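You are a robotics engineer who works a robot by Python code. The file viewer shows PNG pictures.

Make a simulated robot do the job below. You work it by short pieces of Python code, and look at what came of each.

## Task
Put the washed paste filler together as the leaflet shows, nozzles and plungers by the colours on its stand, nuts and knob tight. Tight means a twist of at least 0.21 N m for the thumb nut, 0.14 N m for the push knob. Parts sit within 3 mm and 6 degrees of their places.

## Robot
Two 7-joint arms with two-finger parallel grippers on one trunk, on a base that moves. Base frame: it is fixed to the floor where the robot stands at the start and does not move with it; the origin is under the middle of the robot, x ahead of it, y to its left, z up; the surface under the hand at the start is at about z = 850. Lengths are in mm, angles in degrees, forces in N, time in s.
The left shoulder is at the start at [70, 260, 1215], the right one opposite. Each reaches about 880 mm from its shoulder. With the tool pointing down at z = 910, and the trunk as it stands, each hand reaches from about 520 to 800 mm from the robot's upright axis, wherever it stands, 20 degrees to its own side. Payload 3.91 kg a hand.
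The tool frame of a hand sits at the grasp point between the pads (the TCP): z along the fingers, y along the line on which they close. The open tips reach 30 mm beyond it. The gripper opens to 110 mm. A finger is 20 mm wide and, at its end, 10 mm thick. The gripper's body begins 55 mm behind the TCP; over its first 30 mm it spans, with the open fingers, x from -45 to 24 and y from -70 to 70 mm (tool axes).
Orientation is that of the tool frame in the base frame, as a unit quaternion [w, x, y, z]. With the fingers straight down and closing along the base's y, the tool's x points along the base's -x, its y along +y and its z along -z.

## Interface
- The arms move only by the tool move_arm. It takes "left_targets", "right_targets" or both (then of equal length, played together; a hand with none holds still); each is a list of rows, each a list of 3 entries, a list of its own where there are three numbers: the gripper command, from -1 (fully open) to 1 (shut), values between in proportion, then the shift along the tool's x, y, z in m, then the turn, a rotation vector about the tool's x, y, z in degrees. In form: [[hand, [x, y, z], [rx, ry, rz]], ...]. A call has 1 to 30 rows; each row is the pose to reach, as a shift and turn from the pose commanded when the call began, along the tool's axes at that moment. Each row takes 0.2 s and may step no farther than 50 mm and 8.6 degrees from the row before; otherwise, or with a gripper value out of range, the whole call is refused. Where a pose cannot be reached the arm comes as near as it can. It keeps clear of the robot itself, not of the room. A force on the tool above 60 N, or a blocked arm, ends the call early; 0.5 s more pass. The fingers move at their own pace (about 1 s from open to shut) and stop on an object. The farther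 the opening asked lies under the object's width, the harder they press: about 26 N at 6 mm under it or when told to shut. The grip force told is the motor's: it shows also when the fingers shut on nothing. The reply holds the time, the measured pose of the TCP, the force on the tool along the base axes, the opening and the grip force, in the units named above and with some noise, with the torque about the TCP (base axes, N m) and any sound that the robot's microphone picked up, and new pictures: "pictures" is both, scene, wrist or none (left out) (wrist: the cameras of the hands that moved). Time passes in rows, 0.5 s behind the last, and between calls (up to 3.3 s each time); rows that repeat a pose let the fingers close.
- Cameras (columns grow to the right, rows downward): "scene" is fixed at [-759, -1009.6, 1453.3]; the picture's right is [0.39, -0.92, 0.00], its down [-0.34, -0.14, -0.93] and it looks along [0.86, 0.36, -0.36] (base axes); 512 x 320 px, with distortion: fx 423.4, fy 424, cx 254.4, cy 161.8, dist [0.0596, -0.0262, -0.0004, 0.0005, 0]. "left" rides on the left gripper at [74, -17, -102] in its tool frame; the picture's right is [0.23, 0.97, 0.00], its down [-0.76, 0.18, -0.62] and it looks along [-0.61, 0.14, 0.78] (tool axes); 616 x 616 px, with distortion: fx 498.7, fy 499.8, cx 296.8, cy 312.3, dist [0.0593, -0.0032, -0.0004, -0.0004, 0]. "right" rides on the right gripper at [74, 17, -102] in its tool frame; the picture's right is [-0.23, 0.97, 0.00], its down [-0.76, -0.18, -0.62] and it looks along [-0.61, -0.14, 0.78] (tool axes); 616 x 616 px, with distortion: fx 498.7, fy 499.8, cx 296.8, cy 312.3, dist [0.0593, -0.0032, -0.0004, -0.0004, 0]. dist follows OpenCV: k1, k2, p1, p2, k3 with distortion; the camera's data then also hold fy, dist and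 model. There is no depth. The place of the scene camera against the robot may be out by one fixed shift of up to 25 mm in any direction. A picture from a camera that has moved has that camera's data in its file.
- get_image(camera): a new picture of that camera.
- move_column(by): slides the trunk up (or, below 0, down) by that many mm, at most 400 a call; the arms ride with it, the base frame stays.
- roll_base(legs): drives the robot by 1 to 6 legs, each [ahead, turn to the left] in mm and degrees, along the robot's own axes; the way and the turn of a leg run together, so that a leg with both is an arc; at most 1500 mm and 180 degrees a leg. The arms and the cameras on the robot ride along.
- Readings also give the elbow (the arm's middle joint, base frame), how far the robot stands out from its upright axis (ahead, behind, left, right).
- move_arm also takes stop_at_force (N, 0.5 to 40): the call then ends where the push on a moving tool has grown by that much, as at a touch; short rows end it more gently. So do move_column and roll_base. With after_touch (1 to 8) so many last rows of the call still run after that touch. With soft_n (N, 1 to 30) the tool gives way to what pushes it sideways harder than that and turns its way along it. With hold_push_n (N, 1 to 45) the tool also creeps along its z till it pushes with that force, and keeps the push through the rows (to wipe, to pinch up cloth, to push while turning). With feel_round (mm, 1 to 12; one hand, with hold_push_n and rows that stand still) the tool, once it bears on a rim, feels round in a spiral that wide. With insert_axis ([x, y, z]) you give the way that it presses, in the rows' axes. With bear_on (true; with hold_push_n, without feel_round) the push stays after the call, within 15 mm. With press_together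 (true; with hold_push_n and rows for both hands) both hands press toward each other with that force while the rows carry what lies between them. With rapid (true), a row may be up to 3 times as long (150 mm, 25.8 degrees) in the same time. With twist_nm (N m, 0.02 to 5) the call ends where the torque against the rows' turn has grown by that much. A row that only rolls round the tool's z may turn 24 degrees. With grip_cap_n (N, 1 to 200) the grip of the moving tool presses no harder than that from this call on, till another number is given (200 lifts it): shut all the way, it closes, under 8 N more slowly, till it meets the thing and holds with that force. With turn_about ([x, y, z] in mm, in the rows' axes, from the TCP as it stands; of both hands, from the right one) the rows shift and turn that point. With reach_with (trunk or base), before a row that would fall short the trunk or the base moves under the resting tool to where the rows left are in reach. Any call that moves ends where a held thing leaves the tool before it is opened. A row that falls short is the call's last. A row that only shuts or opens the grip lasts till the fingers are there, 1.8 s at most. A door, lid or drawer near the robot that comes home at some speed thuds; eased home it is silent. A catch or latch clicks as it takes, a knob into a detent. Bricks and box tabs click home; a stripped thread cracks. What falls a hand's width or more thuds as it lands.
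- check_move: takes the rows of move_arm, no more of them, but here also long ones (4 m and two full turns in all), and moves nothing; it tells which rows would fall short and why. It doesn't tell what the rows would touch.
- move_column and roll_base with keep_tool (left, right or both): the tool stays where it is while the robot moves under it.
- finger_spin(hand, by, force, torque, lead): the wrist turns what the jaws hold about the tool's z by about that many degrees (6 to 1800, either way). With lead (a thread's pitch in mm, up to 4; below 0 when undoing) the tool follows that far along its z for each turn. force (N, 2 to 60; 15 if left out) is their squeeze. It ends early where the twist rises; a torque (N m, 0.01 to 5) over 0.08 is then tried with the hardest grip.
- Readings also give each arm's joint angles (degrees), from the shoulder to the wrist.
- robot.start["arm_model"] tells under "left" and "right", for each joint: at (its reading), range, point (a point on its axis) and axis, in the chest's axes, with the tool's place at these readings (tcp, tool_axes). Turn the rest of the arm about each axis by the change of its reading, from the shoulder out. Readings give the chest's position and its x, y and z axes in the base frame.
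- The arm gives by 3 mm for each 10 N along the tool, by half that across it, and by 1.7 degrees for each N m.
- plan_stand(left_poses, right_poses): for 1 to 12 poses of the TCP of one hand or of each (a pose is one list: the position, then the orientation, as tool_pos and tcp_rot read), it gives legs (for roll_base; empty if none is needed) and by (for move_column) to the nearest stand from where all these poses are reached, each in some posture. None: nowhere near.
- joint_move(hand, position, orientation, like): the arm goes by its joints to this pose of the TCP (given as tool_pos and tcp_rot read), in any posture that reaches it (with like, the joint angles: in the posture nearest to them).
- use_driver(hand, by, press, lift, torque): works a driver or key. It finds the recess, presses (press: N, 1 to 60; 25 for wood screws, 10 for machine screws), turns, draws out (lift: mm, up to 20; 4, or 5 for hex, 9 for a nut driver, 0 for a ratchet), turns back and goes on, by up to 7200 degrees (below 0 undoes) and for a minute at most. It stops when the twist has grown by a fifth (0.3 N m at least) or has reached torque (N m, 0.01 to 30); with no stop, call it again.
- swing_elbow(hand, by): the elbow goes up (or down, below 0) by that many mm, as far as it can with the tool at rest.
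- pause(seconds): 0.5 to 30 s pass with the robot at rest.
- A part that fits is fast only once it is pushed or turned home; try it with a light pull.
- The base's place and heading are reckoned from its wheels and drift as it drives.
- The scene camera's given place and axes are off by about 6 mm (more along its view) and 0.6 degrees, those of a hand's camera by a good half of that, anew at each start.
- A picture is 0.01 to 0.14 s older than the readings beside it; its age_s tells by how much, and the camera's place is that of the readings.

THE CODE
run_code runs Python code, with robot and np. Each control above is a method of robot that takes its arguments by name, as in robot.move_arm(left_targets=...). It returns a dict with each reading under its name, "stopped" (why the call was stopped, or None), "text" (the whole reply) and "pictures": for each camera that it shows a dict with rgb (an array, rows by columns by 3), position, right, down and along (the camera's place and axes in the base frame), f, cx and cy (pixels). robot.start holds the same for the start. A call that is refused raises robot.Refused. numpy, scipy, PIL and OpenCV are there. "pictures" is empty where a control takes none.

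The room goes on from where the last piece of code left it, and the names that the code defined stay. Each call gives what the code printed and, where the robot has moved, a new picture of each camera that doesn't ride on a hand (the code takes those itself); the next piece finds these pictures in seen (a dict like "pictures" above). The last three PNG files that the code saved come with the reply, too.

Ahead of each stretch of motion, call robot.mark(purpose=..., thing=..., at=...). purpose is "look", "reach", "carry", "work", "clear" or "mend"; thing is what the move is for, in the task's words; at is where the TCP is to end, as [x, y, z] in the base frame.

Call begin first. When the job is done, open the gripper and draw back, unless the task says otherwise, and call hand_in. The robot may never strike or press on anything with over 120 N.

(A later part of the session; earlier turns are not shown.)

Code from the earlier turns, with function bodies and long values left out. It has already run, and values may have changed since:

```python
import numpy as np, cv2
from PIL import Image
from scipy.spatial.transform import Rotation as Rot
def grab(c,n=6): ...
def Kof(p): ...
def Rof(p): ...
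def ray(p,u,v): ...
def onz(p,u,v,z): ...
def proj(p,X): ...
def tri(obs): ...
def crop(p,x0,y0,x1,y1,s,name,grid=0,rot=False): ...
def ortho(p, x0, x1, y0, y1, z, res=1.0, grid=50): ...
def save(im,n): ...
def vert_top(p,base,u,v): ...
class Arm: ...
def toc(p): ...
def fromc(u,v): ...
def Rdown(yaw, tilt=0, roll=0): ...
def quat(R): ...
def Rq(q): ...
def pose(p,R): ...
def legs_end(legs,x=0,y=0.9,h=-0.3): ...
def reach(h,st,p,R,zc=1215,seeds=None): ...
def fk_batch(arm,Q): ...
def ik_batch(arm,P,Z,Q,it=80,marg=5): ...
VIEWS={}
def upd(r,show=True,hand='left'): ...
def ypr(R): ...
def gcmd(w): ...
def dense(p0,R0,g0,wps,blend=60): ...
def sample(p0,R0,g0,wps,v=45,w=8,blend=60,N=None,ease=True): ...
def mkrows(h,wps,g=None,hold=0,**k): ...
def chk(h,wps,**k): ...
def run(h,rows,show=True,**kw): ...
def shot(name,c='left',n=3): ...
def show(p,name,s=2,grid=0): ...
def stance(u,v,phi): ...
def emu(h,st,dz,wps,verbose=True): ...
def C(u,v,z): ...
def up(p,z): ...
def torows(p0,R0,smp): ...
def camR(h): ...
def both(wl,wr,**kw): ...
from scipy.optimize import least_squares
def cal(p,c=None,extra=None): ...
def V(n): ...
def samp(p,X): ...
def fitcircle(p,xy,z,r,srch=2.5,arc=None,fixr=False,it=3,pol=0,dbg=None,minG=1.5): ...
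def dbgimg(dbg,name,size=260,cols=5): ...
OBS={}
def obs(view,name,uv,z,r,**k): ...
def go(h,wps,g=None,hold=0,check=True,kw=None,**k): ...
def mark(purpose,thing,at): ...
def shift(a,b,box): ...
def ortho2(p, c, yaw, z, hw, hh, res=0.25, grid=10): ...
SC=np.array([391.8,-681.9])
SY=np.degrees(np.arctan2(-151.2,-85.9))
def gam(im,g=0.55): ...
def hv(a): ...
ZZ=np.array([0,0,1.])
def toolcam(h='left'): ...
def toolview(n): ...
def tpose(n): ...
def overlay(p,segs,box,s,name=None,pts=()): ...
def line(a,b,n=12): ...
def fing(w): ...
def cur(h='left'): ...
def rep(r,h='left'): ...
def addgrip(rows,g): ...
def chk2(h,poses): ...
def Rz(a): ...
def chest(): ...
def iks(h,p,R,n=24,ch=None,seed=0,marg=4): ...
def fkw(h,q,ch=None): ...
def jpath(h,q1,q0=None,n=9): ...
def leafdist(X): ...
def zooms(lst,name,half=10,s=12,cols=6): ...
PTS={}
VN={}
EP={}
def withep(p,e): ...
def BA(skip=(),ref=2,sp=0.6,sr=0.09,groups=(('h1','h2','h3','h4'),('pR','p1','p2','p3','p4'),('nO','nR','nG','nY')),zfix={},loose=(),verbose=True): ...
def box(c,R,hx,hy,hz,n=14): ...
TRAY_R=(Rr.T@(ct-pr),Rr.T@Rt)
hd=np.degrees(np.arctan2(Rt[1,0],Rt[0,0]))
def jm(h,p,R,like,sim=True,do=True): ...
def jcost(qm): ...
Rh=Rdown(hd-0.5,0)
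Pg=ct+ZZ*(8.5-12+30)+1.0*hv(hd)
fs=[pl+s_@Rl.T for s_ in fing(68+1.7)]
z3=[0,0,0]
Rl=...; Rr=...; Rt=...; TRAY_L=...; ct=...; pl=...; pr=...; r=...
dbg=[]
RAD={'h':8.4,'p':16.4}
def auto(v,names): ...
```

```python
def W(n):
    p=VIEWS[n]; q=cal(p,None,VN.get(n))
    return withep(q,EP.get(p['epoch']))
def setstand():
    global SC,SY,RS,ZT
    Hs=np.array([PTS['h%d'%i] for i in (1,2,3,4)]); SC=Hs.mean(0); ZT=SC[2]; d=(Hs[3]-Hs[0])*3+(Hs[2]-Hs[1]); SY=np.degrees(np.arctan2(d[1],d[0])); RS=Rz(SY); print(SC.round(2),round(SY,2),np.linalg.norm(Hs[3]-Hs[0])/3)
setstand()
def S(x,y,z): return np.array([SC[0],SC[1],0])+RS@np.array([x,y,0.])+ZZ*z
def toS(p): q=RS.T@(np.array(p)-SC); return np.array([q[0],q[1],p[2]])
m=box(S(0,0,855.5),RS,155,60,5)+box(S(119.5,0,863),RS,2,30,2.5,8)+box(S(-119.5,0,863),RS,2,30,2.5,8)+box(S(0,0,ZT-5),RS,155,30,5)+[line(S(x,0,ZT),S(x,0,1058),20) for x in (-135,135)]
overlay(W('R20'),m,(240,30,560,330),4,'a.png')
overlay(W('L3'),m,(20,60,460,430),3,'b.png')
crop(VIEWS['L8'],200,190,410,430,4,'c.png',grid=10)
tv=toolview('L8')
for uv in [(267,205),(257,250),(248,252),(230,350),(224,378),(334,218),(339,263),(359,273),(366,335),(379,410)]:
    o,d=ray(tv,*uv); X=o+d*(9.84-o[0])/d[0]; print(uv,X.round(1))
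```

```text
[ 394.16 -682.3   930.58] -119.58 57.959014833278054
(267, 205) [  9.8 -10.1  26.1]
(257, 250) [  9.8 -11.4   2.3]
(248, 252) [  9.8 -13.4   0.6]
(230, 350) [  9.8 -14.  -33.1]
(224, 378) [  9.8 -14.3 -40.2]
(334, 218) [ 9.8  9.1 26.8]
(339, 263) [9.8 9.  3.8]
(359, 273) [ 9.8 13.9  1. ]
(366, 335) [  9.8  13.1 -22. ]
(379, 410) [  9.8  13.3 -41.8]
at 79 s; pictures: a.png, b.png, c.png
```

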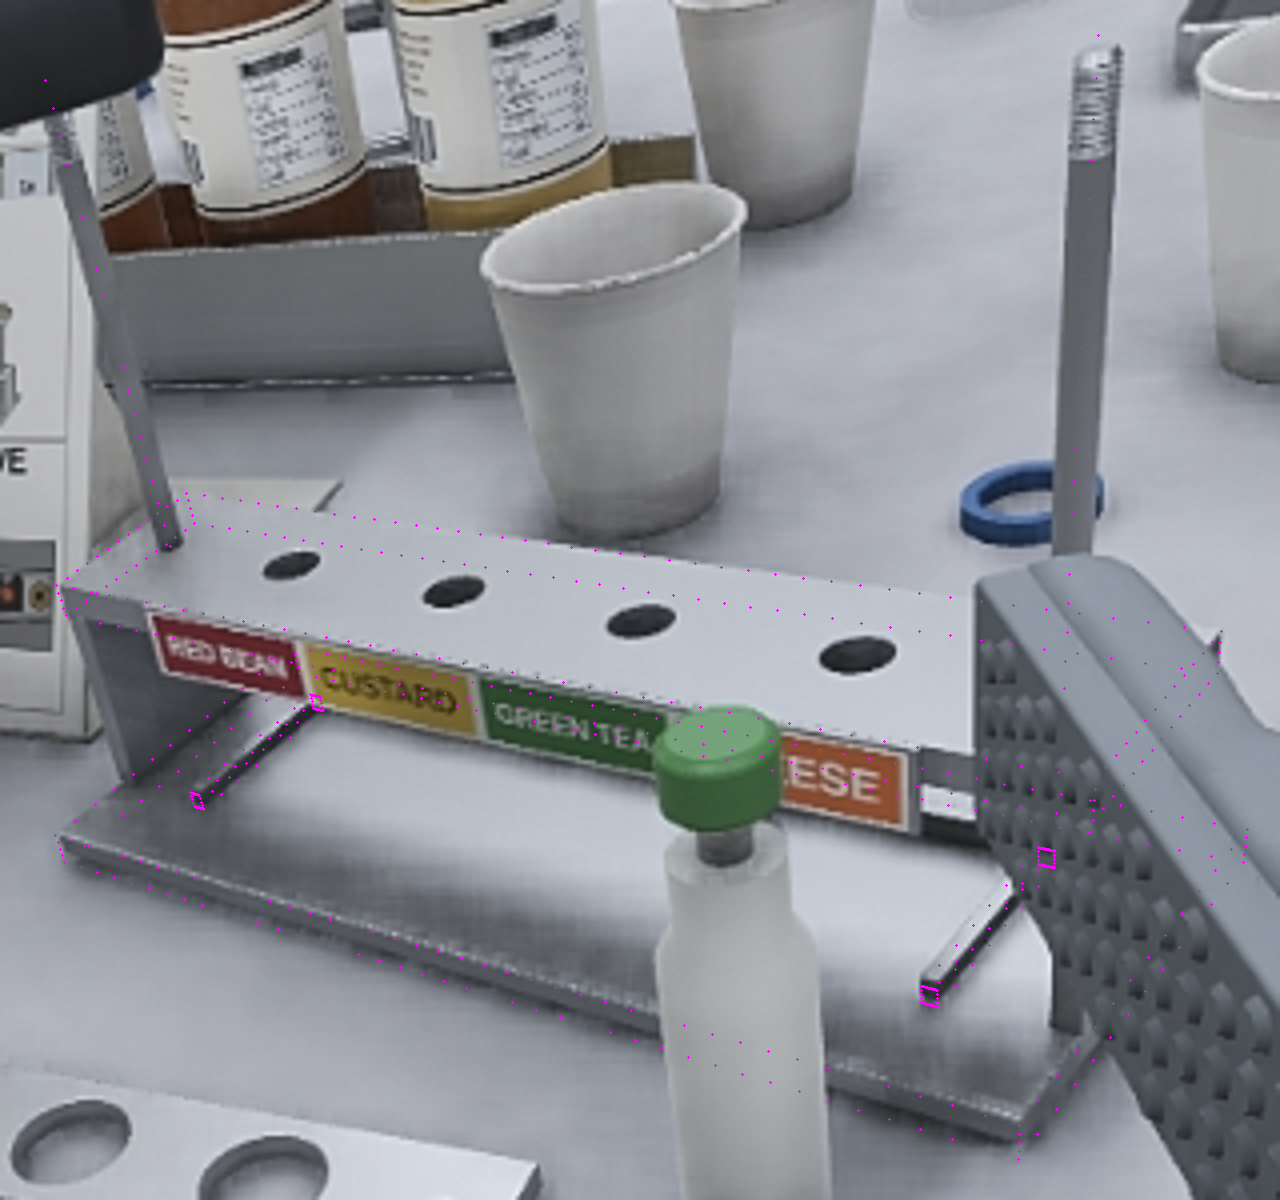

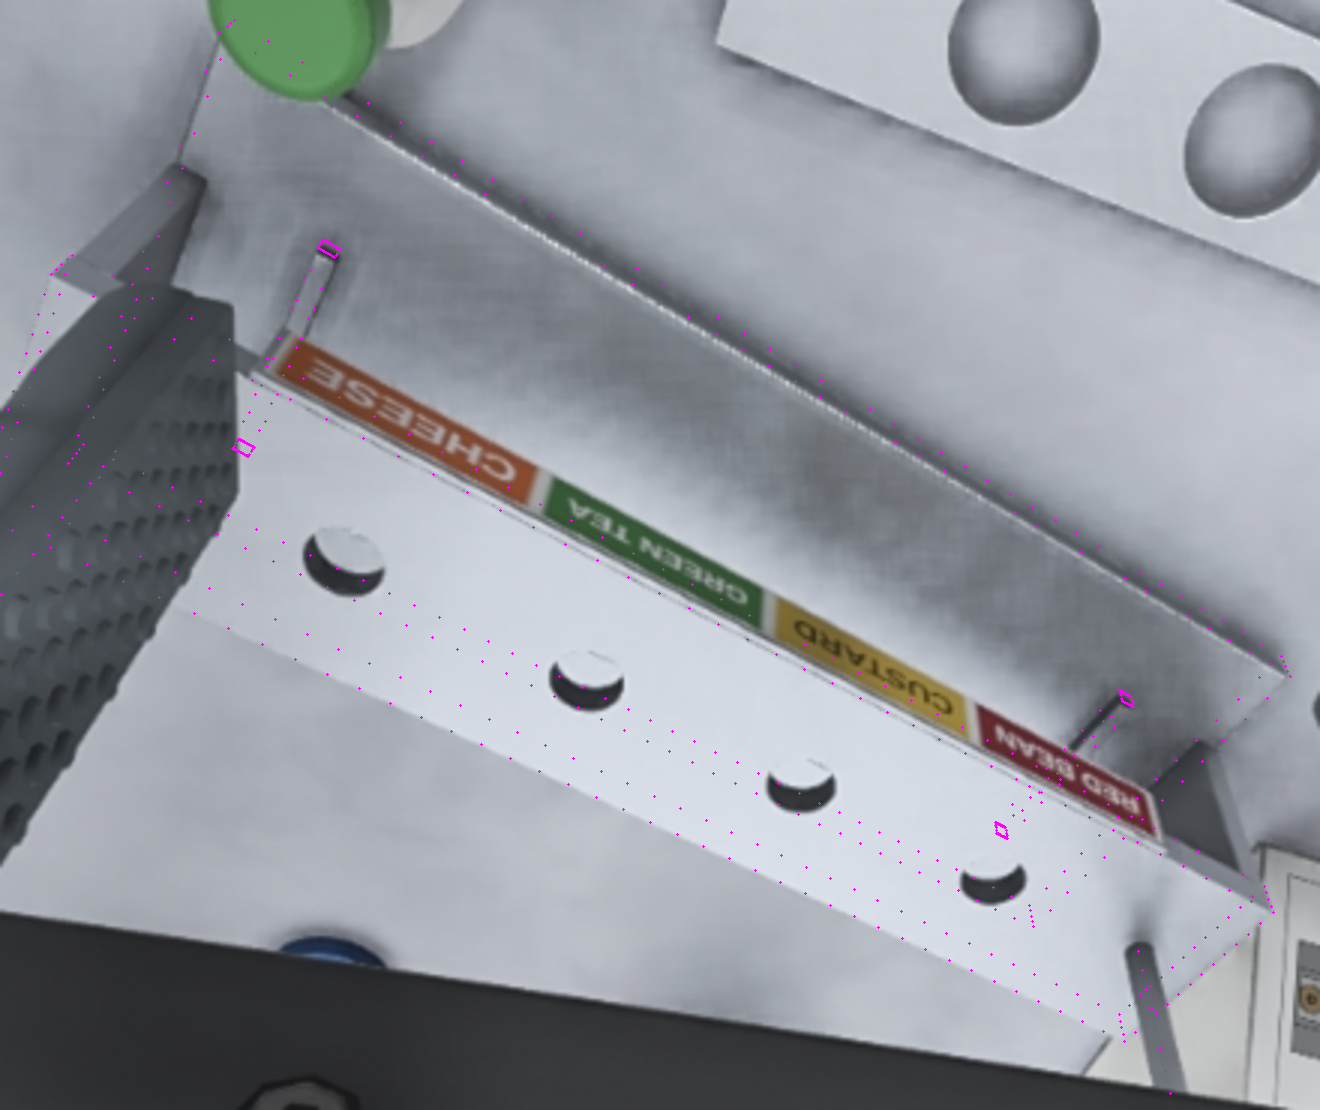

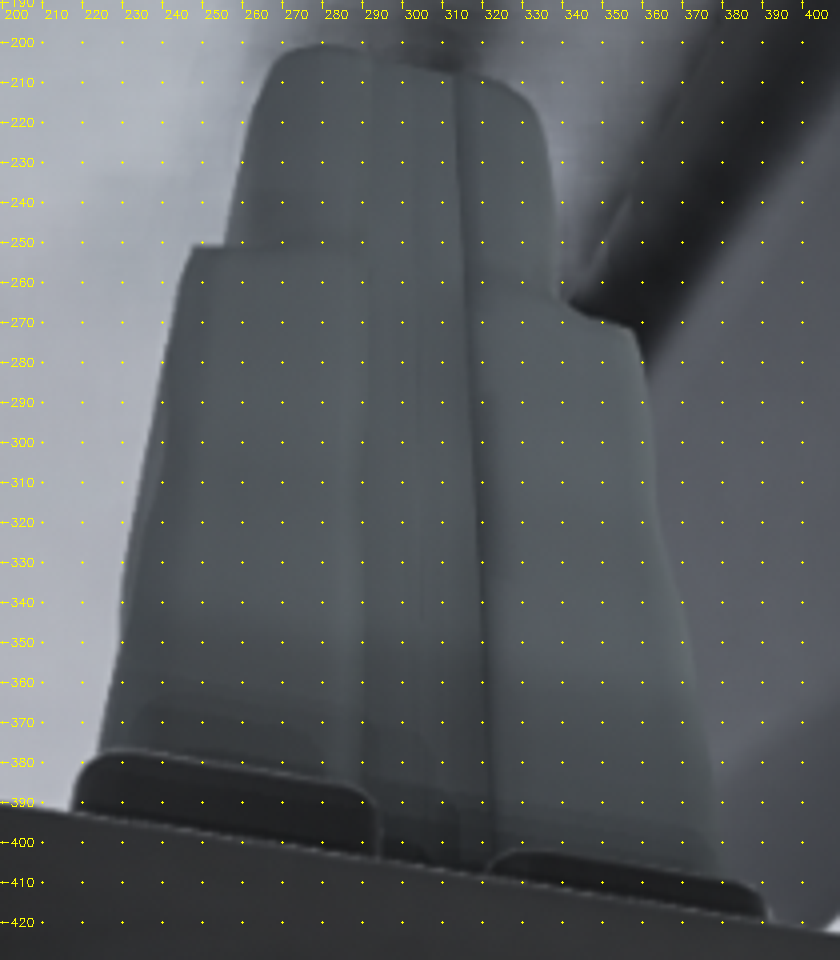

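```python
def Rx(a): return Rot.from_euler('x',a,degrees=True).as_matrix()
def Ry(a): return Rot.from_euler('y',a,degrees=True).as_matrix()
def holdpose(H,c,Robj): R=Robj@H[1].T; return np.array(c)-R@H[0],R
w=[holdpose(TRAY_L,S(-32,-92,1085),RS@Rx(3)),holdpose(TRAY_L,S(-28,-88,960),RS@Rx(12)),holdpose(TRAY_L,S(-20,-80,895),RS@Rx(12))]
print([ (toS(a).round(),ypr(b)) for a,b in w], toS(PTS['gcap']))
print(chk2('left',w+[holdpose(TRAY_L,S(0,-73.5,867),RS@Rx(12)),(S(0,-130,888),RS@Rx(24)@Rdown(0)),(S(0,-50,894),RS@Rx(24)@Rdown(0))]))
mark('carry','drip tray',holdpose(TRAY_L,S(0,-73.5,867),RS@Rx(12))[0])
r=go('left',w,v=36,w=7,blend=40,hold=2)
shot('R21','right',4); shot('L21','left',4)
pl,Rl=cur('left'); ct=pl+Rl@TRAY_L[0]; Rt=Rl@TRAY_L[1]; print(toS(ct))
overlay(V('R21'),box(ct,Rt,113.5,28,8.5),(200,120,520,360),4,'a.png')
overlay(V('L21'),box(ct,Rt,113.5,28,8.5)+m,(0,0,616,450),2,'b.png')
```

```text
[(array([ -31.,  -94., 1111.]), array([-120.  ,    0.67,    2.58])), (array([-27., -94., 985.]), array([-120.1 ,    0.6 ,   11.58])), (array([-19., -86., 920.]), array([-120.1 ,    0.6 ,   11.58]))] [ 121.7216951  -123.568454    998.31695793]
every row is in reach
t=82.0 stop=None left p=[ 331.2 -625.6  920.1] ytr=[-120.08, 0.73, 11.73] F=[-0.1, 0.1, -0.1] T=[-0.02, -0.03, -0.01] w=55.7 g=15.0 q=[80.8, 4.3, -125.0, 86.8, -58.5, -18.2, 116.4] chest z=1400.4
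[-18.77399665 -76.65414784 895.1762114 ]
Traceback (most recent call last):
  File "code55", line 13, in <module>
    overlay(V('L21'),box(ct,Rt,113.5,28,8.5)+m,(0,0,616,450),2,'b.png')
    ~~~~~~~^^^^^^^^^^^^^^^^^^^^^^^^^^^^^^^^^^^^^^^^^^^^^^^^^^^^^^^^^^^^
  File "code30", line 18, in overlay
    for a in q: cv2.circle(im,(int(a[0]),int(a[1])),1,(255,0,255),-1)
                ~~~~~~~~~~^^^^^^^^^^^^^^^^^^^^^^^^^^^^^^^^^^^^^^^^^^^
cv2.error: OpenCV(4.12.0) :-1: error: (-5:Bad argument) in function 'circle'
> Overload resolution failed:
>  - Can't parse 'center'. Sequence item with index 0 has a wrong type
>  - Can't parse 'center'. Sequence item with index 0 has a wrong type
at 82 s; pictures: scene, a.png
```

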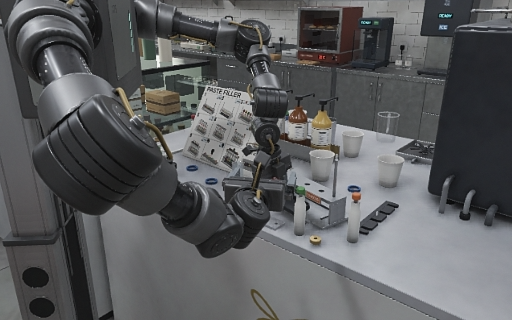

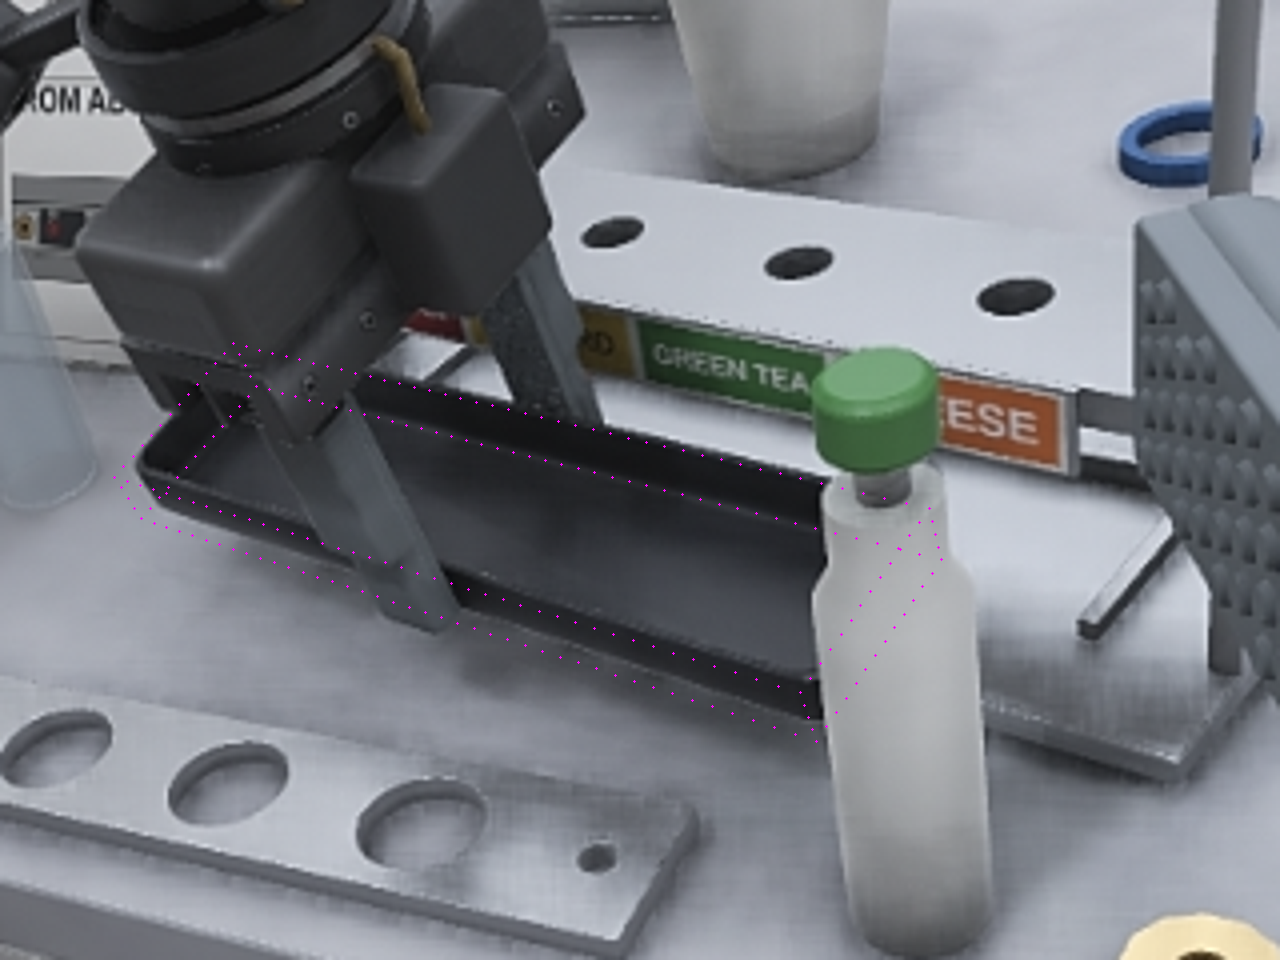

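```python
def overlay(p,segs,box,s,name=None,pts=(),col=(255,0,255)):
    x0,y0,x1,y1=box; im=np.array(Image.fromarray(p['rgb']).crop(box).resize((int((x1-x0)*s),int((y1-y0)*s)),Image.BICUBIC))
    f=lambda X:((proj(p,X)-[x0,y0]+0.5)*s)
    for sg in segs:
        sg=np.atleast_2d(sg); sg=sg[(sg-p['position'])@p['along']>15]
        if len(sg)==0: continue
        for a in f(sg):
            if np.abs(a).max()<5000: cv2.circle(im,(int(a[0]),int(a[1])),1,col,-1)
    for X in pts:
        a=f(X)[0]; cv2.drawMarker(im,(int(a[0]),int(a[1])),(255,0,0),cv2.MARKER_CROSS,9,1)
    if name: save(im,name)
    return im
def reg(v,sp=0.8,sr=0.15):
    ob=[(PTS[n],uv) for (w,n),uv in OBS.items() if w==v and n in PTS]; X=np.array([o[0] for o in ob]); U=np.array([o[1] for o in ob])
    f=lambda d: np.r_[((proj(withep(cal(VIEWS[v],None,d),EP.get(VIEWS[v]['epoch'])),X)-U)/0.3).ravel(),d/np.r_[[sp]*3,[sr]*3]]
    so=least_squares(f,np.zeros(6),loss='soft_l1'); VN[v]=so.x; print('reg',v,so.x.round(2),'px',np.abs(so.fun[:-6]*0.3).max().round(2))
dbg=[]; auto('R21',['h2','h3','h4','p2','p3','p4','pR']); reg('R21')
overlay(W('R21'),box(ct,Rt,113.5,28,8.5),(220,190,460,320),5.5,'a.png')
overlay(V('L21'),box(ct,Rt,113.5,28,8.5)+m,(0,0,616,450),2,'b.png')
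```

```text
R21 h2 [ 411.2 -658.5  930.6] r 8.12 inl 1.0 [352.5 178.1]
R21 h3 [ 382.6 -708.9  930.6] r 8.24 inl 1.0 [399.1 185.5]
R21 h4 [ 354.2 -759.4  930.6] r 8.26 inl 1.0 [453.3 193.9]
R21 p2 [ 295.3 -507.1  858.7] r 16.18 inl 1.0 [213.3 306.7]
R21 p3 [ 278.1 -562.2  858.7] r 16.24 inl 0.97 [256.5 315.5]
R21 p4 [ 260.6 -617.4  858.7] r 16.29 inl 0.79 [304.7 325.4]
R21 pR [ 246.2 -662.8  858.7] r 4.56 inl 1.0 [348.8 334.5]
reg R21 [-0.22  0.72 -0.61  0.1   0.15  0.  ] px 0.23
at 82 s; pictures: a.png, b.png
```

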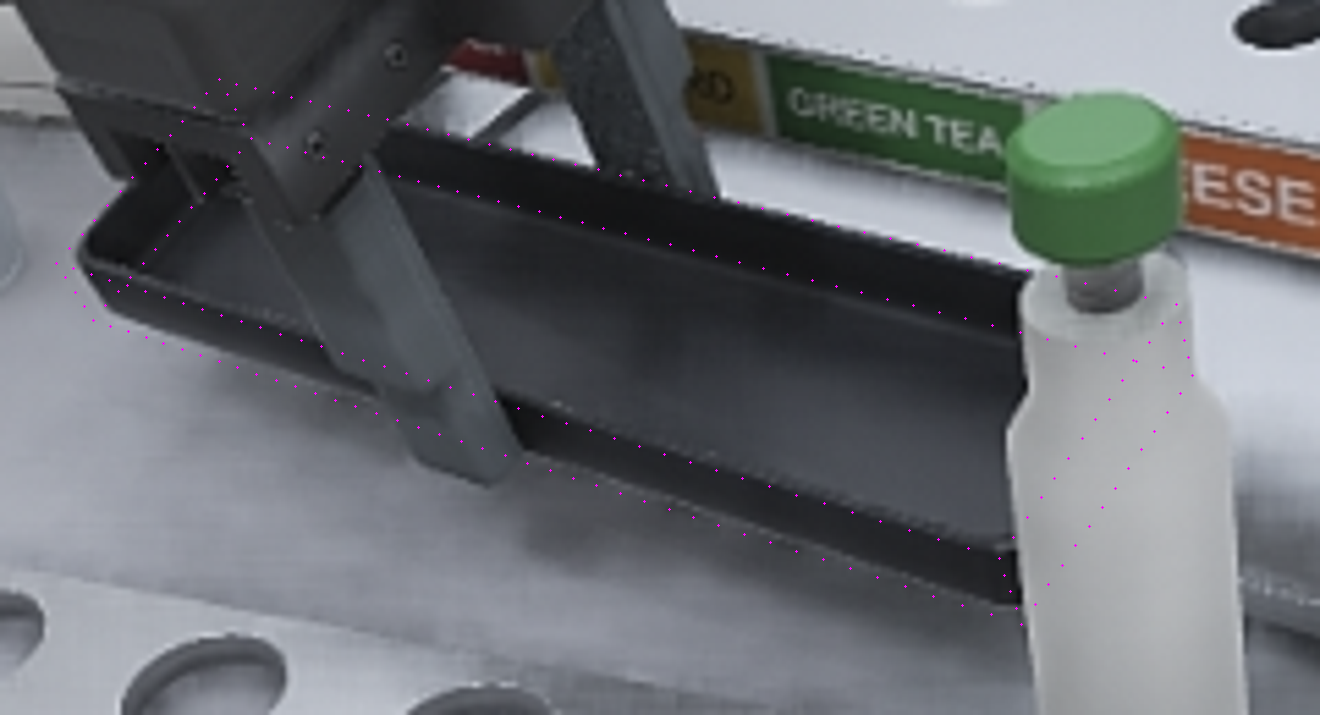

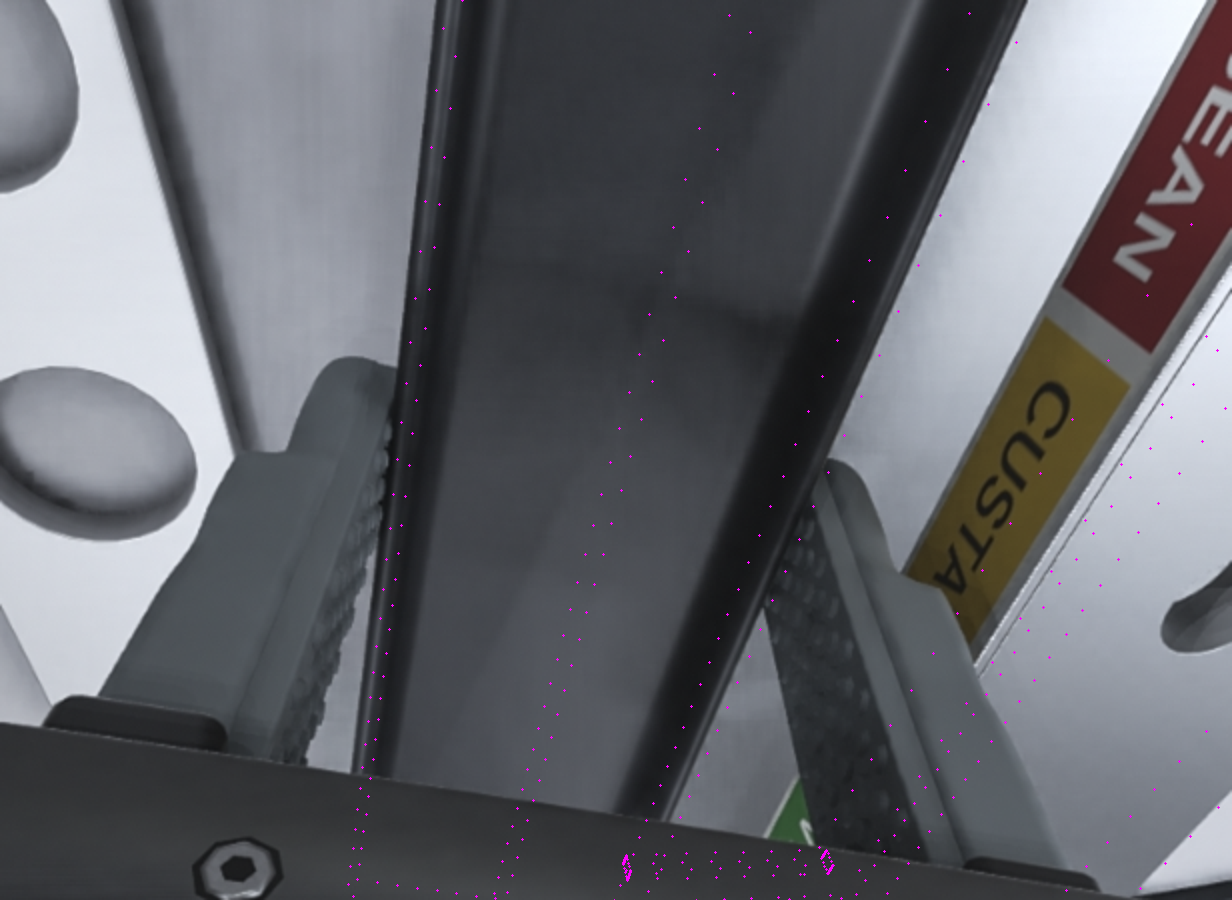

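```python
TRAY_L=(np.array([0.9,0,25.6]),Ry(0.7).T@np.diag([-1.,1,-1])); print((TRAY_L[1]).round(3))
w=[holdpose(TRAY_L,S(-2,-77,880),RS@Rx(12)),holdpose(TRAY_L,S(0,-75,866.5),RS@Rx(12))]
r=go('left',w,v=14,blend=8,hold=2,kw=dict(stop_at_force=3)); print(r.get('left_mean force'))
shot('R22','right',4); shot('L22','left',4)
pl,Rl=cur('left'); ct=pl+Rl@TRAY_L[0]; Rt=Rl@TRAY_L[1]; print(toS(ct))
dbg=[]; auto('R22',['h3','h4','p2','p3','p4','pR']); reg('R22')
overlay(W('R22'),box(ct,Rt,113.5,28,8.5),(230,190,510,340),4.8,'a.png')
overlay(V('L22'),box(ct,Rt,113.5,28,8.5)+m,(0,0,616,450),2,'b.png')
```

```text
[[-1.     0.     0.012]
 [ 0.     1.     0.   ]
 [-0.012  0.    -1.   ]]
t=84.1 stop=None left p=[ 322.  -642.8  891.4] ytr=[-119.67, -0.31, 12.03] F=[-0.2, 0.7, 0.7] T=[-0.16, 0.07, -0.05] w=55.7 g=15.5 q=[76.9, 0.2, -125.7, 76.9, -57.5, -16.3, 112.8] chest z=1400.4
[-0.38, -0.05, 0.75]
[ 2.02451450e-01 -7.69352216e+01  8.66359177e+02]
R22 h3 [ 382.6 -709.1  930.6] r 8.18 inl 1.0 [399.4 185.6]
R22 h4 [ 354.1 -759.6  930.6] r 8.25 inl 1.0 [453.6 194.1]
R22 p2 [ 295.3 -507.2  858.7] r 16.14 inl 1.0 [213.6 306.8]
R22 p3 [ 278.  -562.3  858.7] r 16.23 inl 1.0 [256.7 315.6]
R22 p4 [ 260.6 -617.4  858.7] r 16.17 inl 0.84 [304.7 325.5]
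R22 pR [ 246.2 -663.2  858.7] r 4.74 inl 1.0 [349.3 334.5]
reg R22 [-0.33  0.6  -0.4   0.12  0.16 -0.01] px 0.13
at 84 s; pictures: scene, a.png, b.png
```

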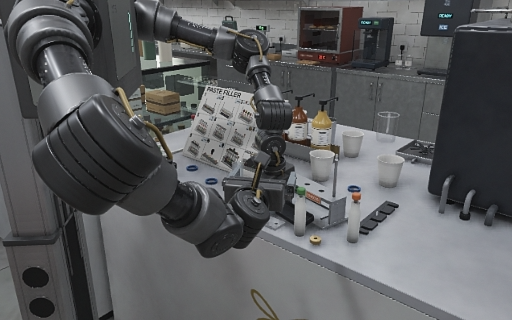

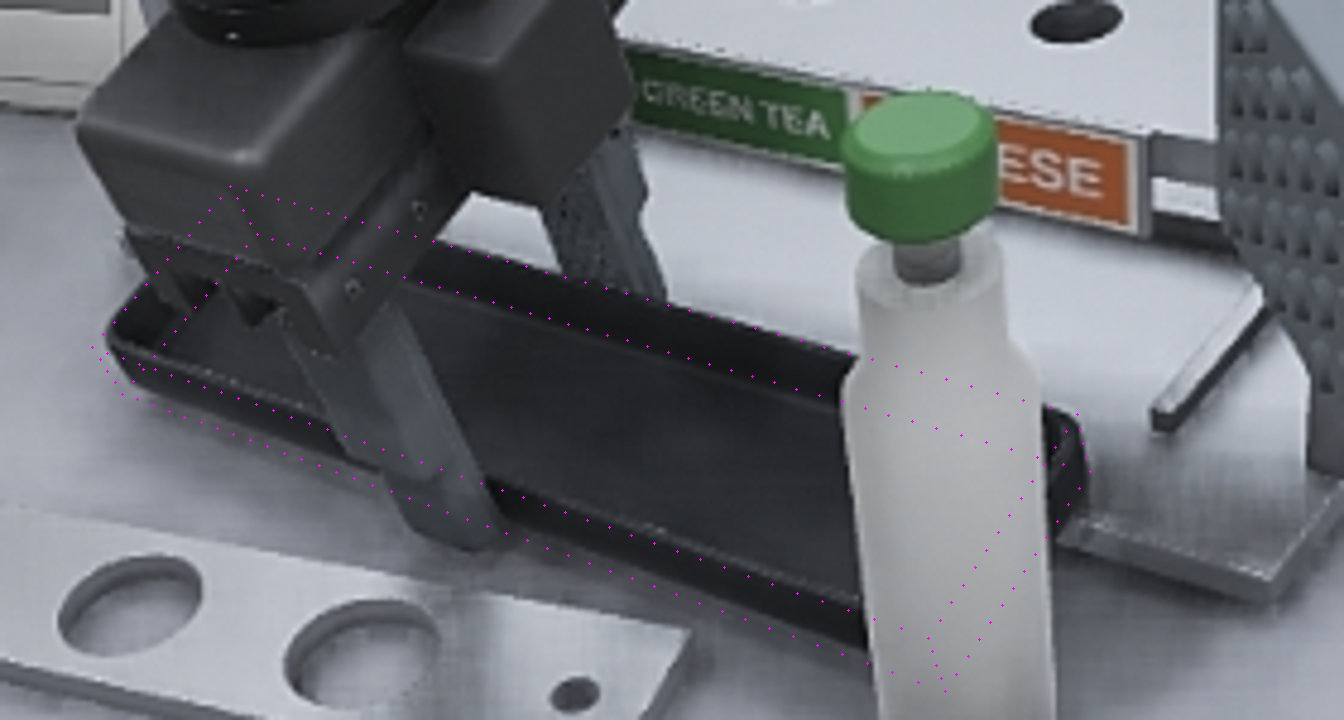

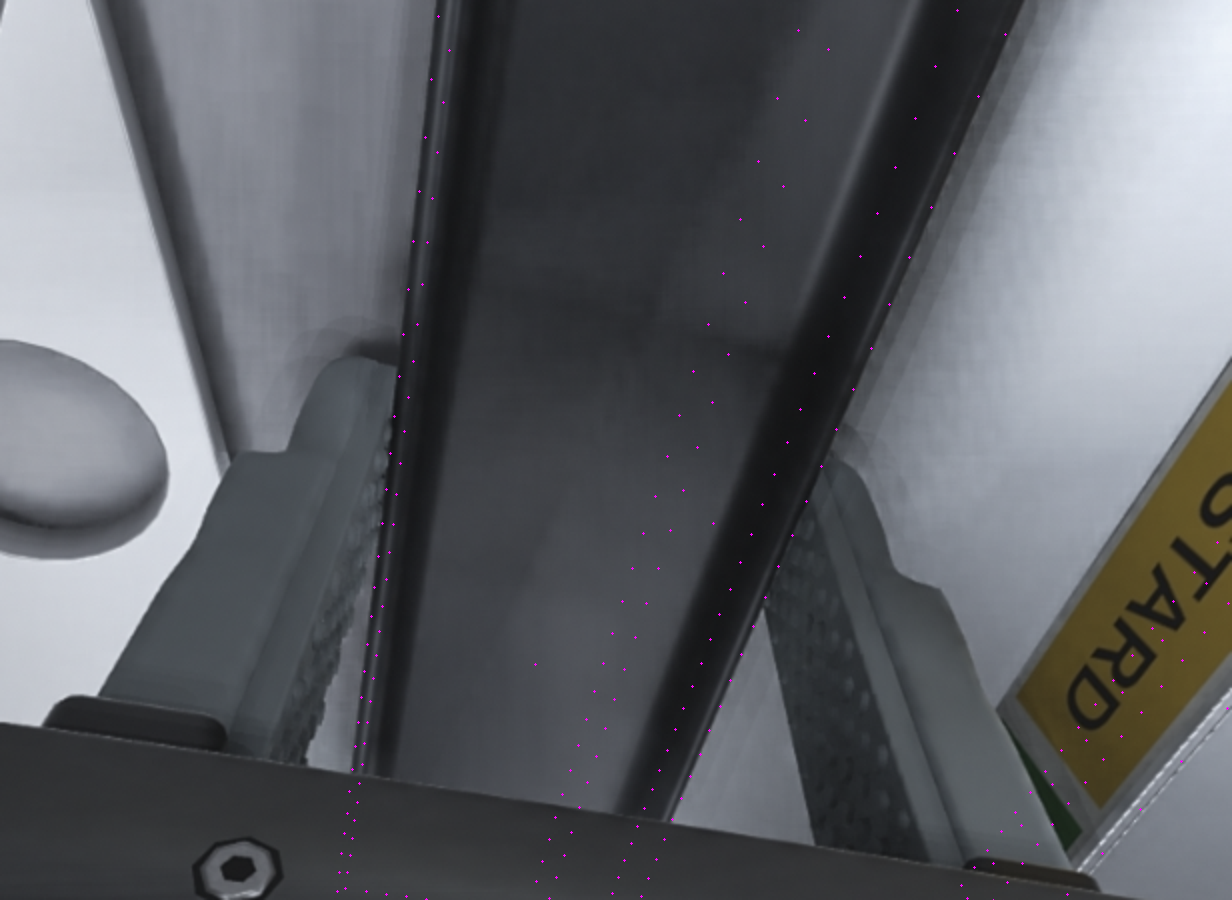

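```python
pl,Rl=cur('left'); R1=RS@Rx(12)@Rdown(0,0.6); p1=pl+RS@np.array([0,3,0.3])
rows=mkrows('left',[(p1,R1)],N=2)
p0,R0_=cur('left')
g=gcmd(62)
rows=addgrip(rows,g)+torows(p0,R0_,sample(p1,R1,g,[(p1-24*R1[:,2],R1,g)],v=14))
mark('clear','drip tray',p1-24*R1[:,2])
r=run('left',rows)
shot('R23','right',4); shot('L23','left',4)
dbg=[]; auto('R23',['h3','h4','p2','p3','p4','pR']); reg('R23')
ct=S(0,-73.5,866);Rt=RS@Rx(12)
overlay(W('R23'),box(ct,Rt,113.5,28,8.5),(230,190,510,340),4.8,'a.png')
overlay(V('L23'),box(ct,Rt,113.5,28,8.5)+m,(0,0,616,450),2,'b.png')
```

```text
t=86.0 stop=None left p=[ 320.2 -639.9  915.1] ytr=[-119.65, 0.33, 11.99] F=[-1.1, -0.4, -0.8] T=[0.01, -0.04, 0.0] w=61.6 g=0.2 q=[79.9, 1.3, -124.8, 82.0, -59.1, -16.5, 115.8] chest z=1401.4
R23 h3 [ 382.5 -708.9  930.6] r 8.31 inl 1.0 [399.2 185.7]
R23 h4 [ 354.  -759.3  930.6] r 8.31 inl 1.0 [453.4 194.2]
R23 p2 [ 295.4 -507.1  858.7] r 16.16 inl 0.97 [213.6 306.8]
R23 p3 [ 278.1 -562.2  858.7] r 16.23 inl 1.0 [256.7 315.6]
R23 p4 [ 260.7 -617.5  858.7] r 16.31 inl 0.92 [304.9 325.4]
R23 pR [ 246.4 -663.1  858.7] r 4.7 inl 1.0 [349.3 334.4]
reg R23 [-0.52  0.7  -0.79  0.11  0.13 -0.02] px 0.18
at 86 s; pictures: scene, a.png, b.png
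```

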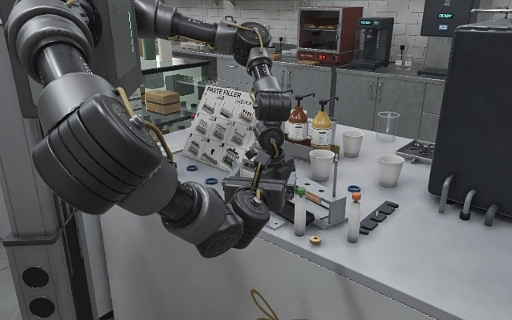

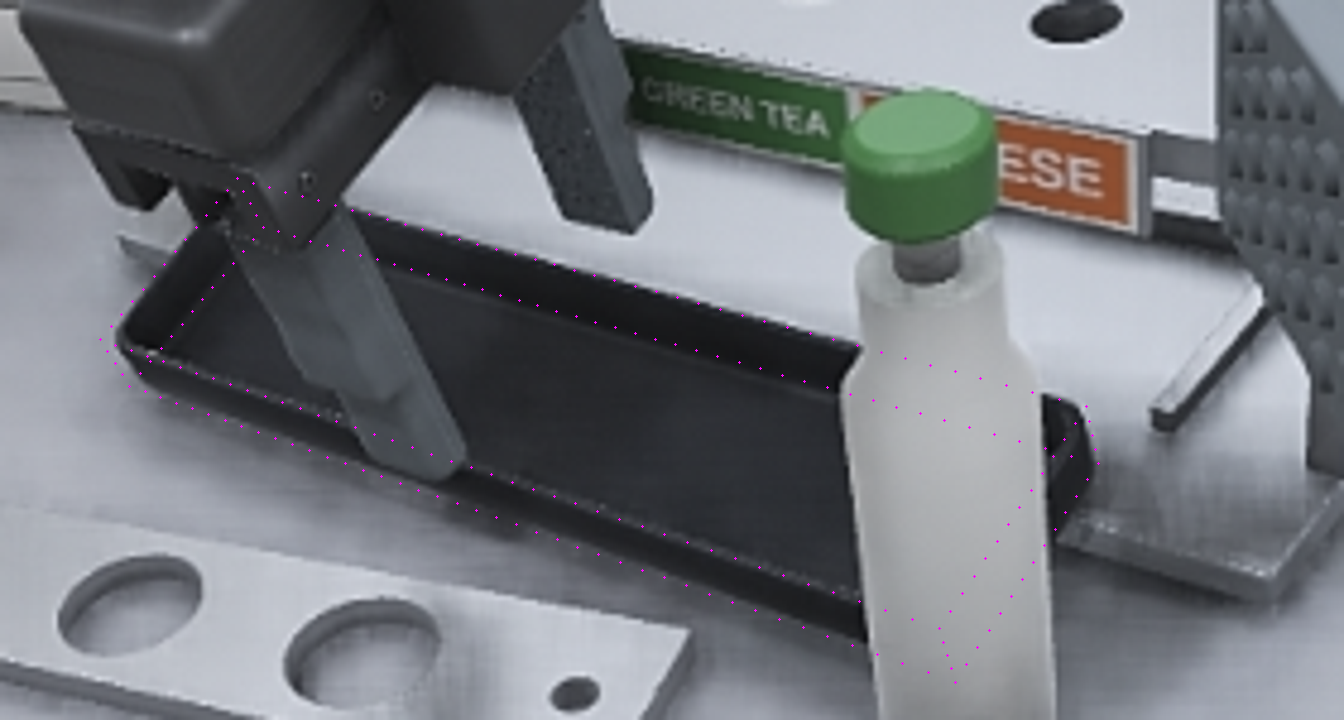

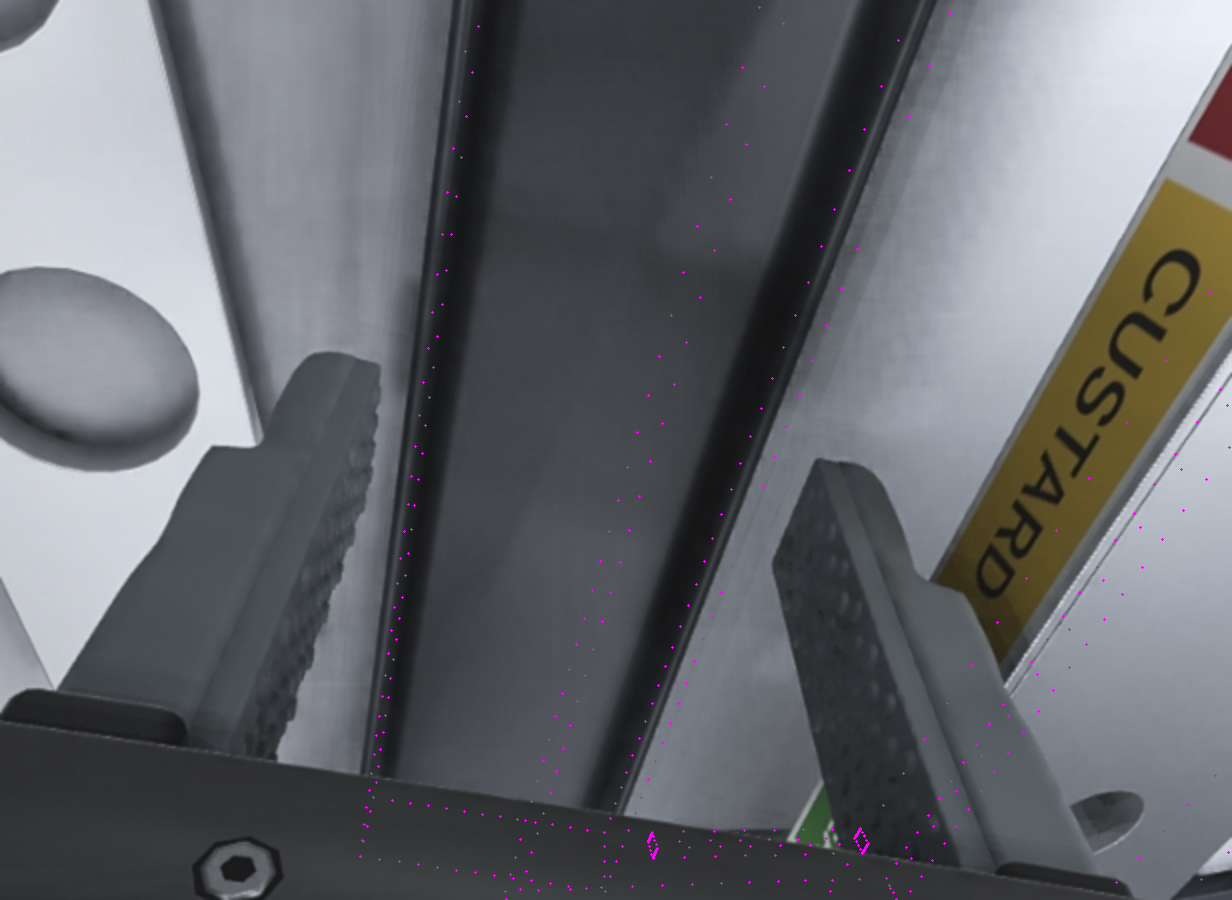

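```python
Rp=RS@Rx(24)@Rdown(0)
def tipS(x,y,z,R): return S(x,y,z)-30*R[:,2]
w=[(tipS(0,-100,888,Rp),RS@Rx(19)@Rdown(0),1.0,10),(tipS(0,-118,884,Rp),Rp,1.0,8),(tipS(0,-117,860.5,Rp),Rp,1.0)]
mark('work','drip tray',tipS(0,-38,867.5,Rp))
rows=mkrows('left',w,v=14,w=4,hold=1)
for x in rows: x[0]=1.0
print(len(rows),robot.check_move(left_targets=rows)['text'])
r=run('left',rows); pl,Rl=cur('left'); print(toS(pl+30*Rl[:,2]),r.get('left_mean force'))
shot('R24','right',4); shot('L24','left',4)
crop(VIEWS['R24'],230,190,510,340,4.8,'a.png'); crop(VIEWS['L24'],0,0,616,450,1.5,'b.png')
```

```text
8 every row is in reach
t=88.1 stop=None left p=[ 283.5 -618.9  890.4] ytr=[-119.58, -0.51, 23.91] F=[-1.1, 1.5, 3.8] T=[0.03, 0.04, 0.0] w=0.0 g=0.1 q=[73.9, -7.6, -126.9, 81.7, -69.2, -30.3, 129.2] chest z=1398.0
[-7.39886662e-01 -1.15365920e+02  8.62947954e+02] None
at 88 s; pictures: scene, a.png, b.png
```

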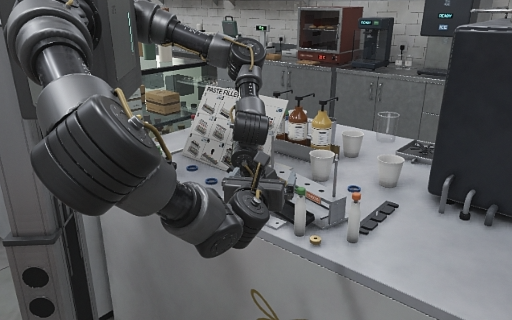

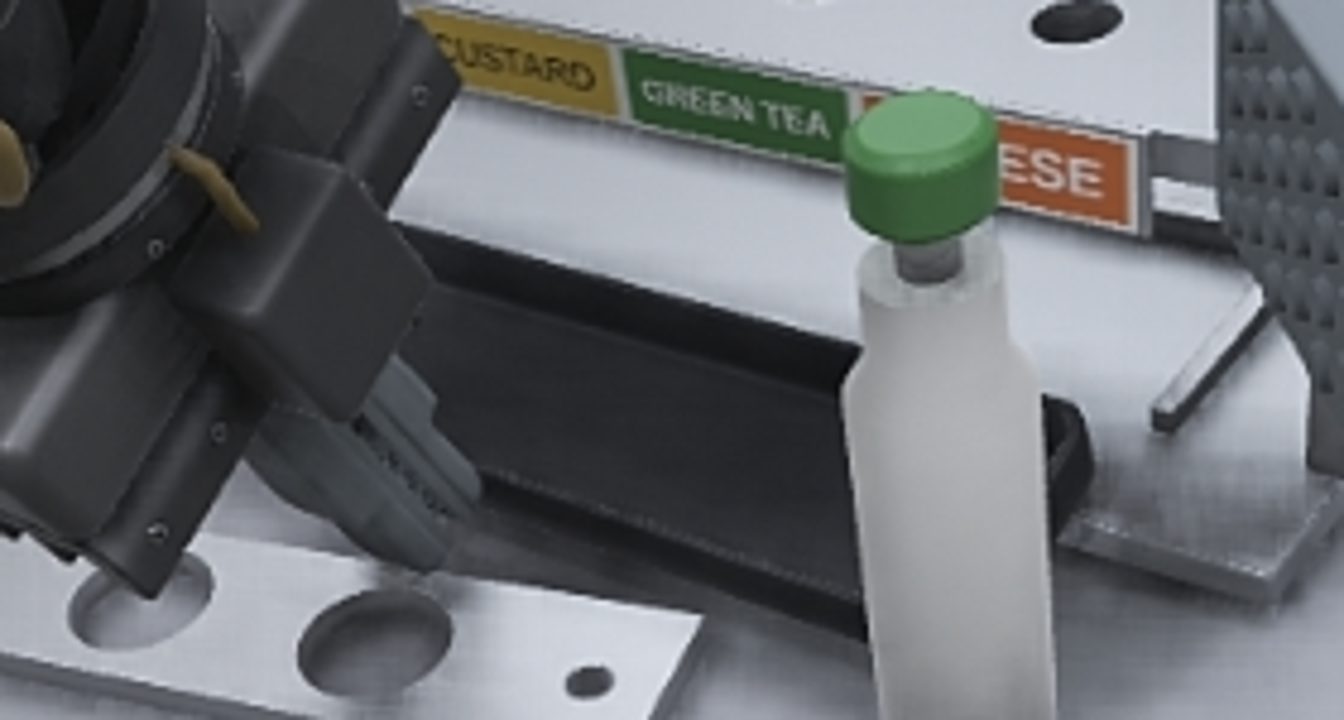

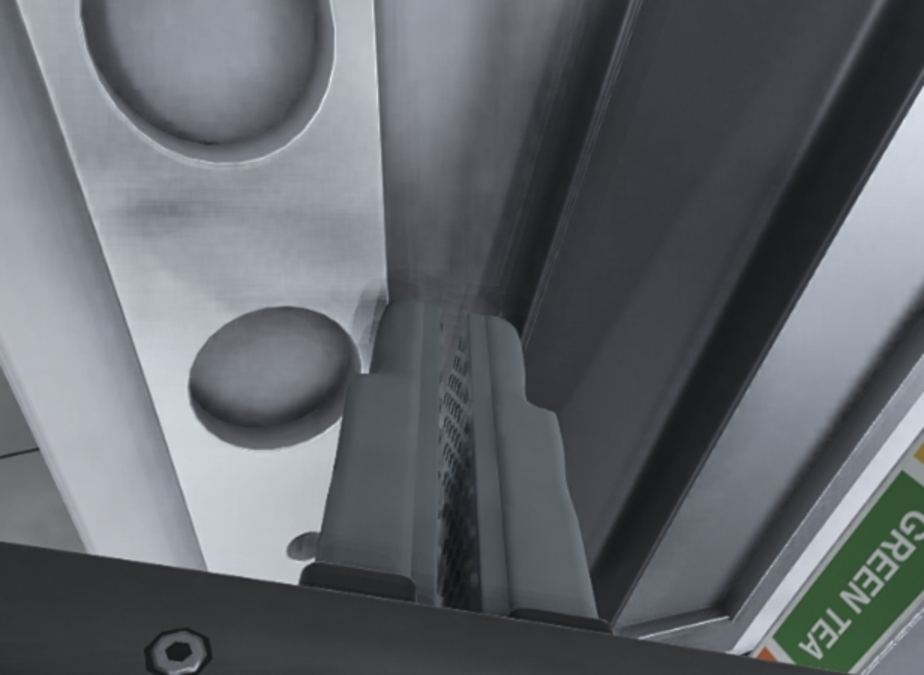

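```python
# steps from the commanded tip (0,-117,860.5)
pl,Rl=cur('left'); b=np.array([0,-117,860.5])
def rel(x,y,z): return pl+RS@(np.array([x,y,z])-b)
w=[(rel(0,-114,864),Rl,1.0,0),(rel(0,-108,862.5),Rl,1.0,3),(rel(0,-98,862),Rl,1.0,5),(rel(0,-80,867.5),Rl,1.0,5),(rel(0,-62,868),Rl,1.0)]
rows=mkrows('left',w,v=4.5,hold=1); print(len(rows))
r=run('left',rows); pl,Rl=cur('left'); print(toS(pl+30*Rl[:,2]))
shot('R25','right',4); shot('L25','left',4)
dbg=[]; auto('R25',['h3','h4']); reg('R25')
ct=S(0,-24,869);Rt=RS
overlay(W('R25'),box(ct,Rt,113.5,28,8.5),(230,170,510,340),4.8,'a.png'); crop(VIEWS['L25'],0,0,616,450,1.5,'b.png')
```

```text
16
t=91.3 stop=None left p=[ 330.  -646.8  895.8] ytr=[-119.68, -0.38, 23.97] F=[0.4, 1.1, -0.7] T=[-0.01, -0.03, 0.02] w=0.0 g=0.0 q=[76.0, -3.2, -126.8, 78.2, -64.4, -27.9, 120.0] chest z=1398.1
[ 6.77833664e-01 -6.11337215e+01  8.68389580e+02]
R25 h3 [ 382.6 -709.1  930.6] r 8.19 inl 1.0 [399.4 185.7]
R25 h4 [ 354.1 -759.6  930.6] r 8.25 inl 1.0 [453.6 194.1]
reg R25 [-0.32  0.37  0.12  0.12  0.15 -0.02] px 0.1
at 91 s; pictures: scene, a.png, b.png
```

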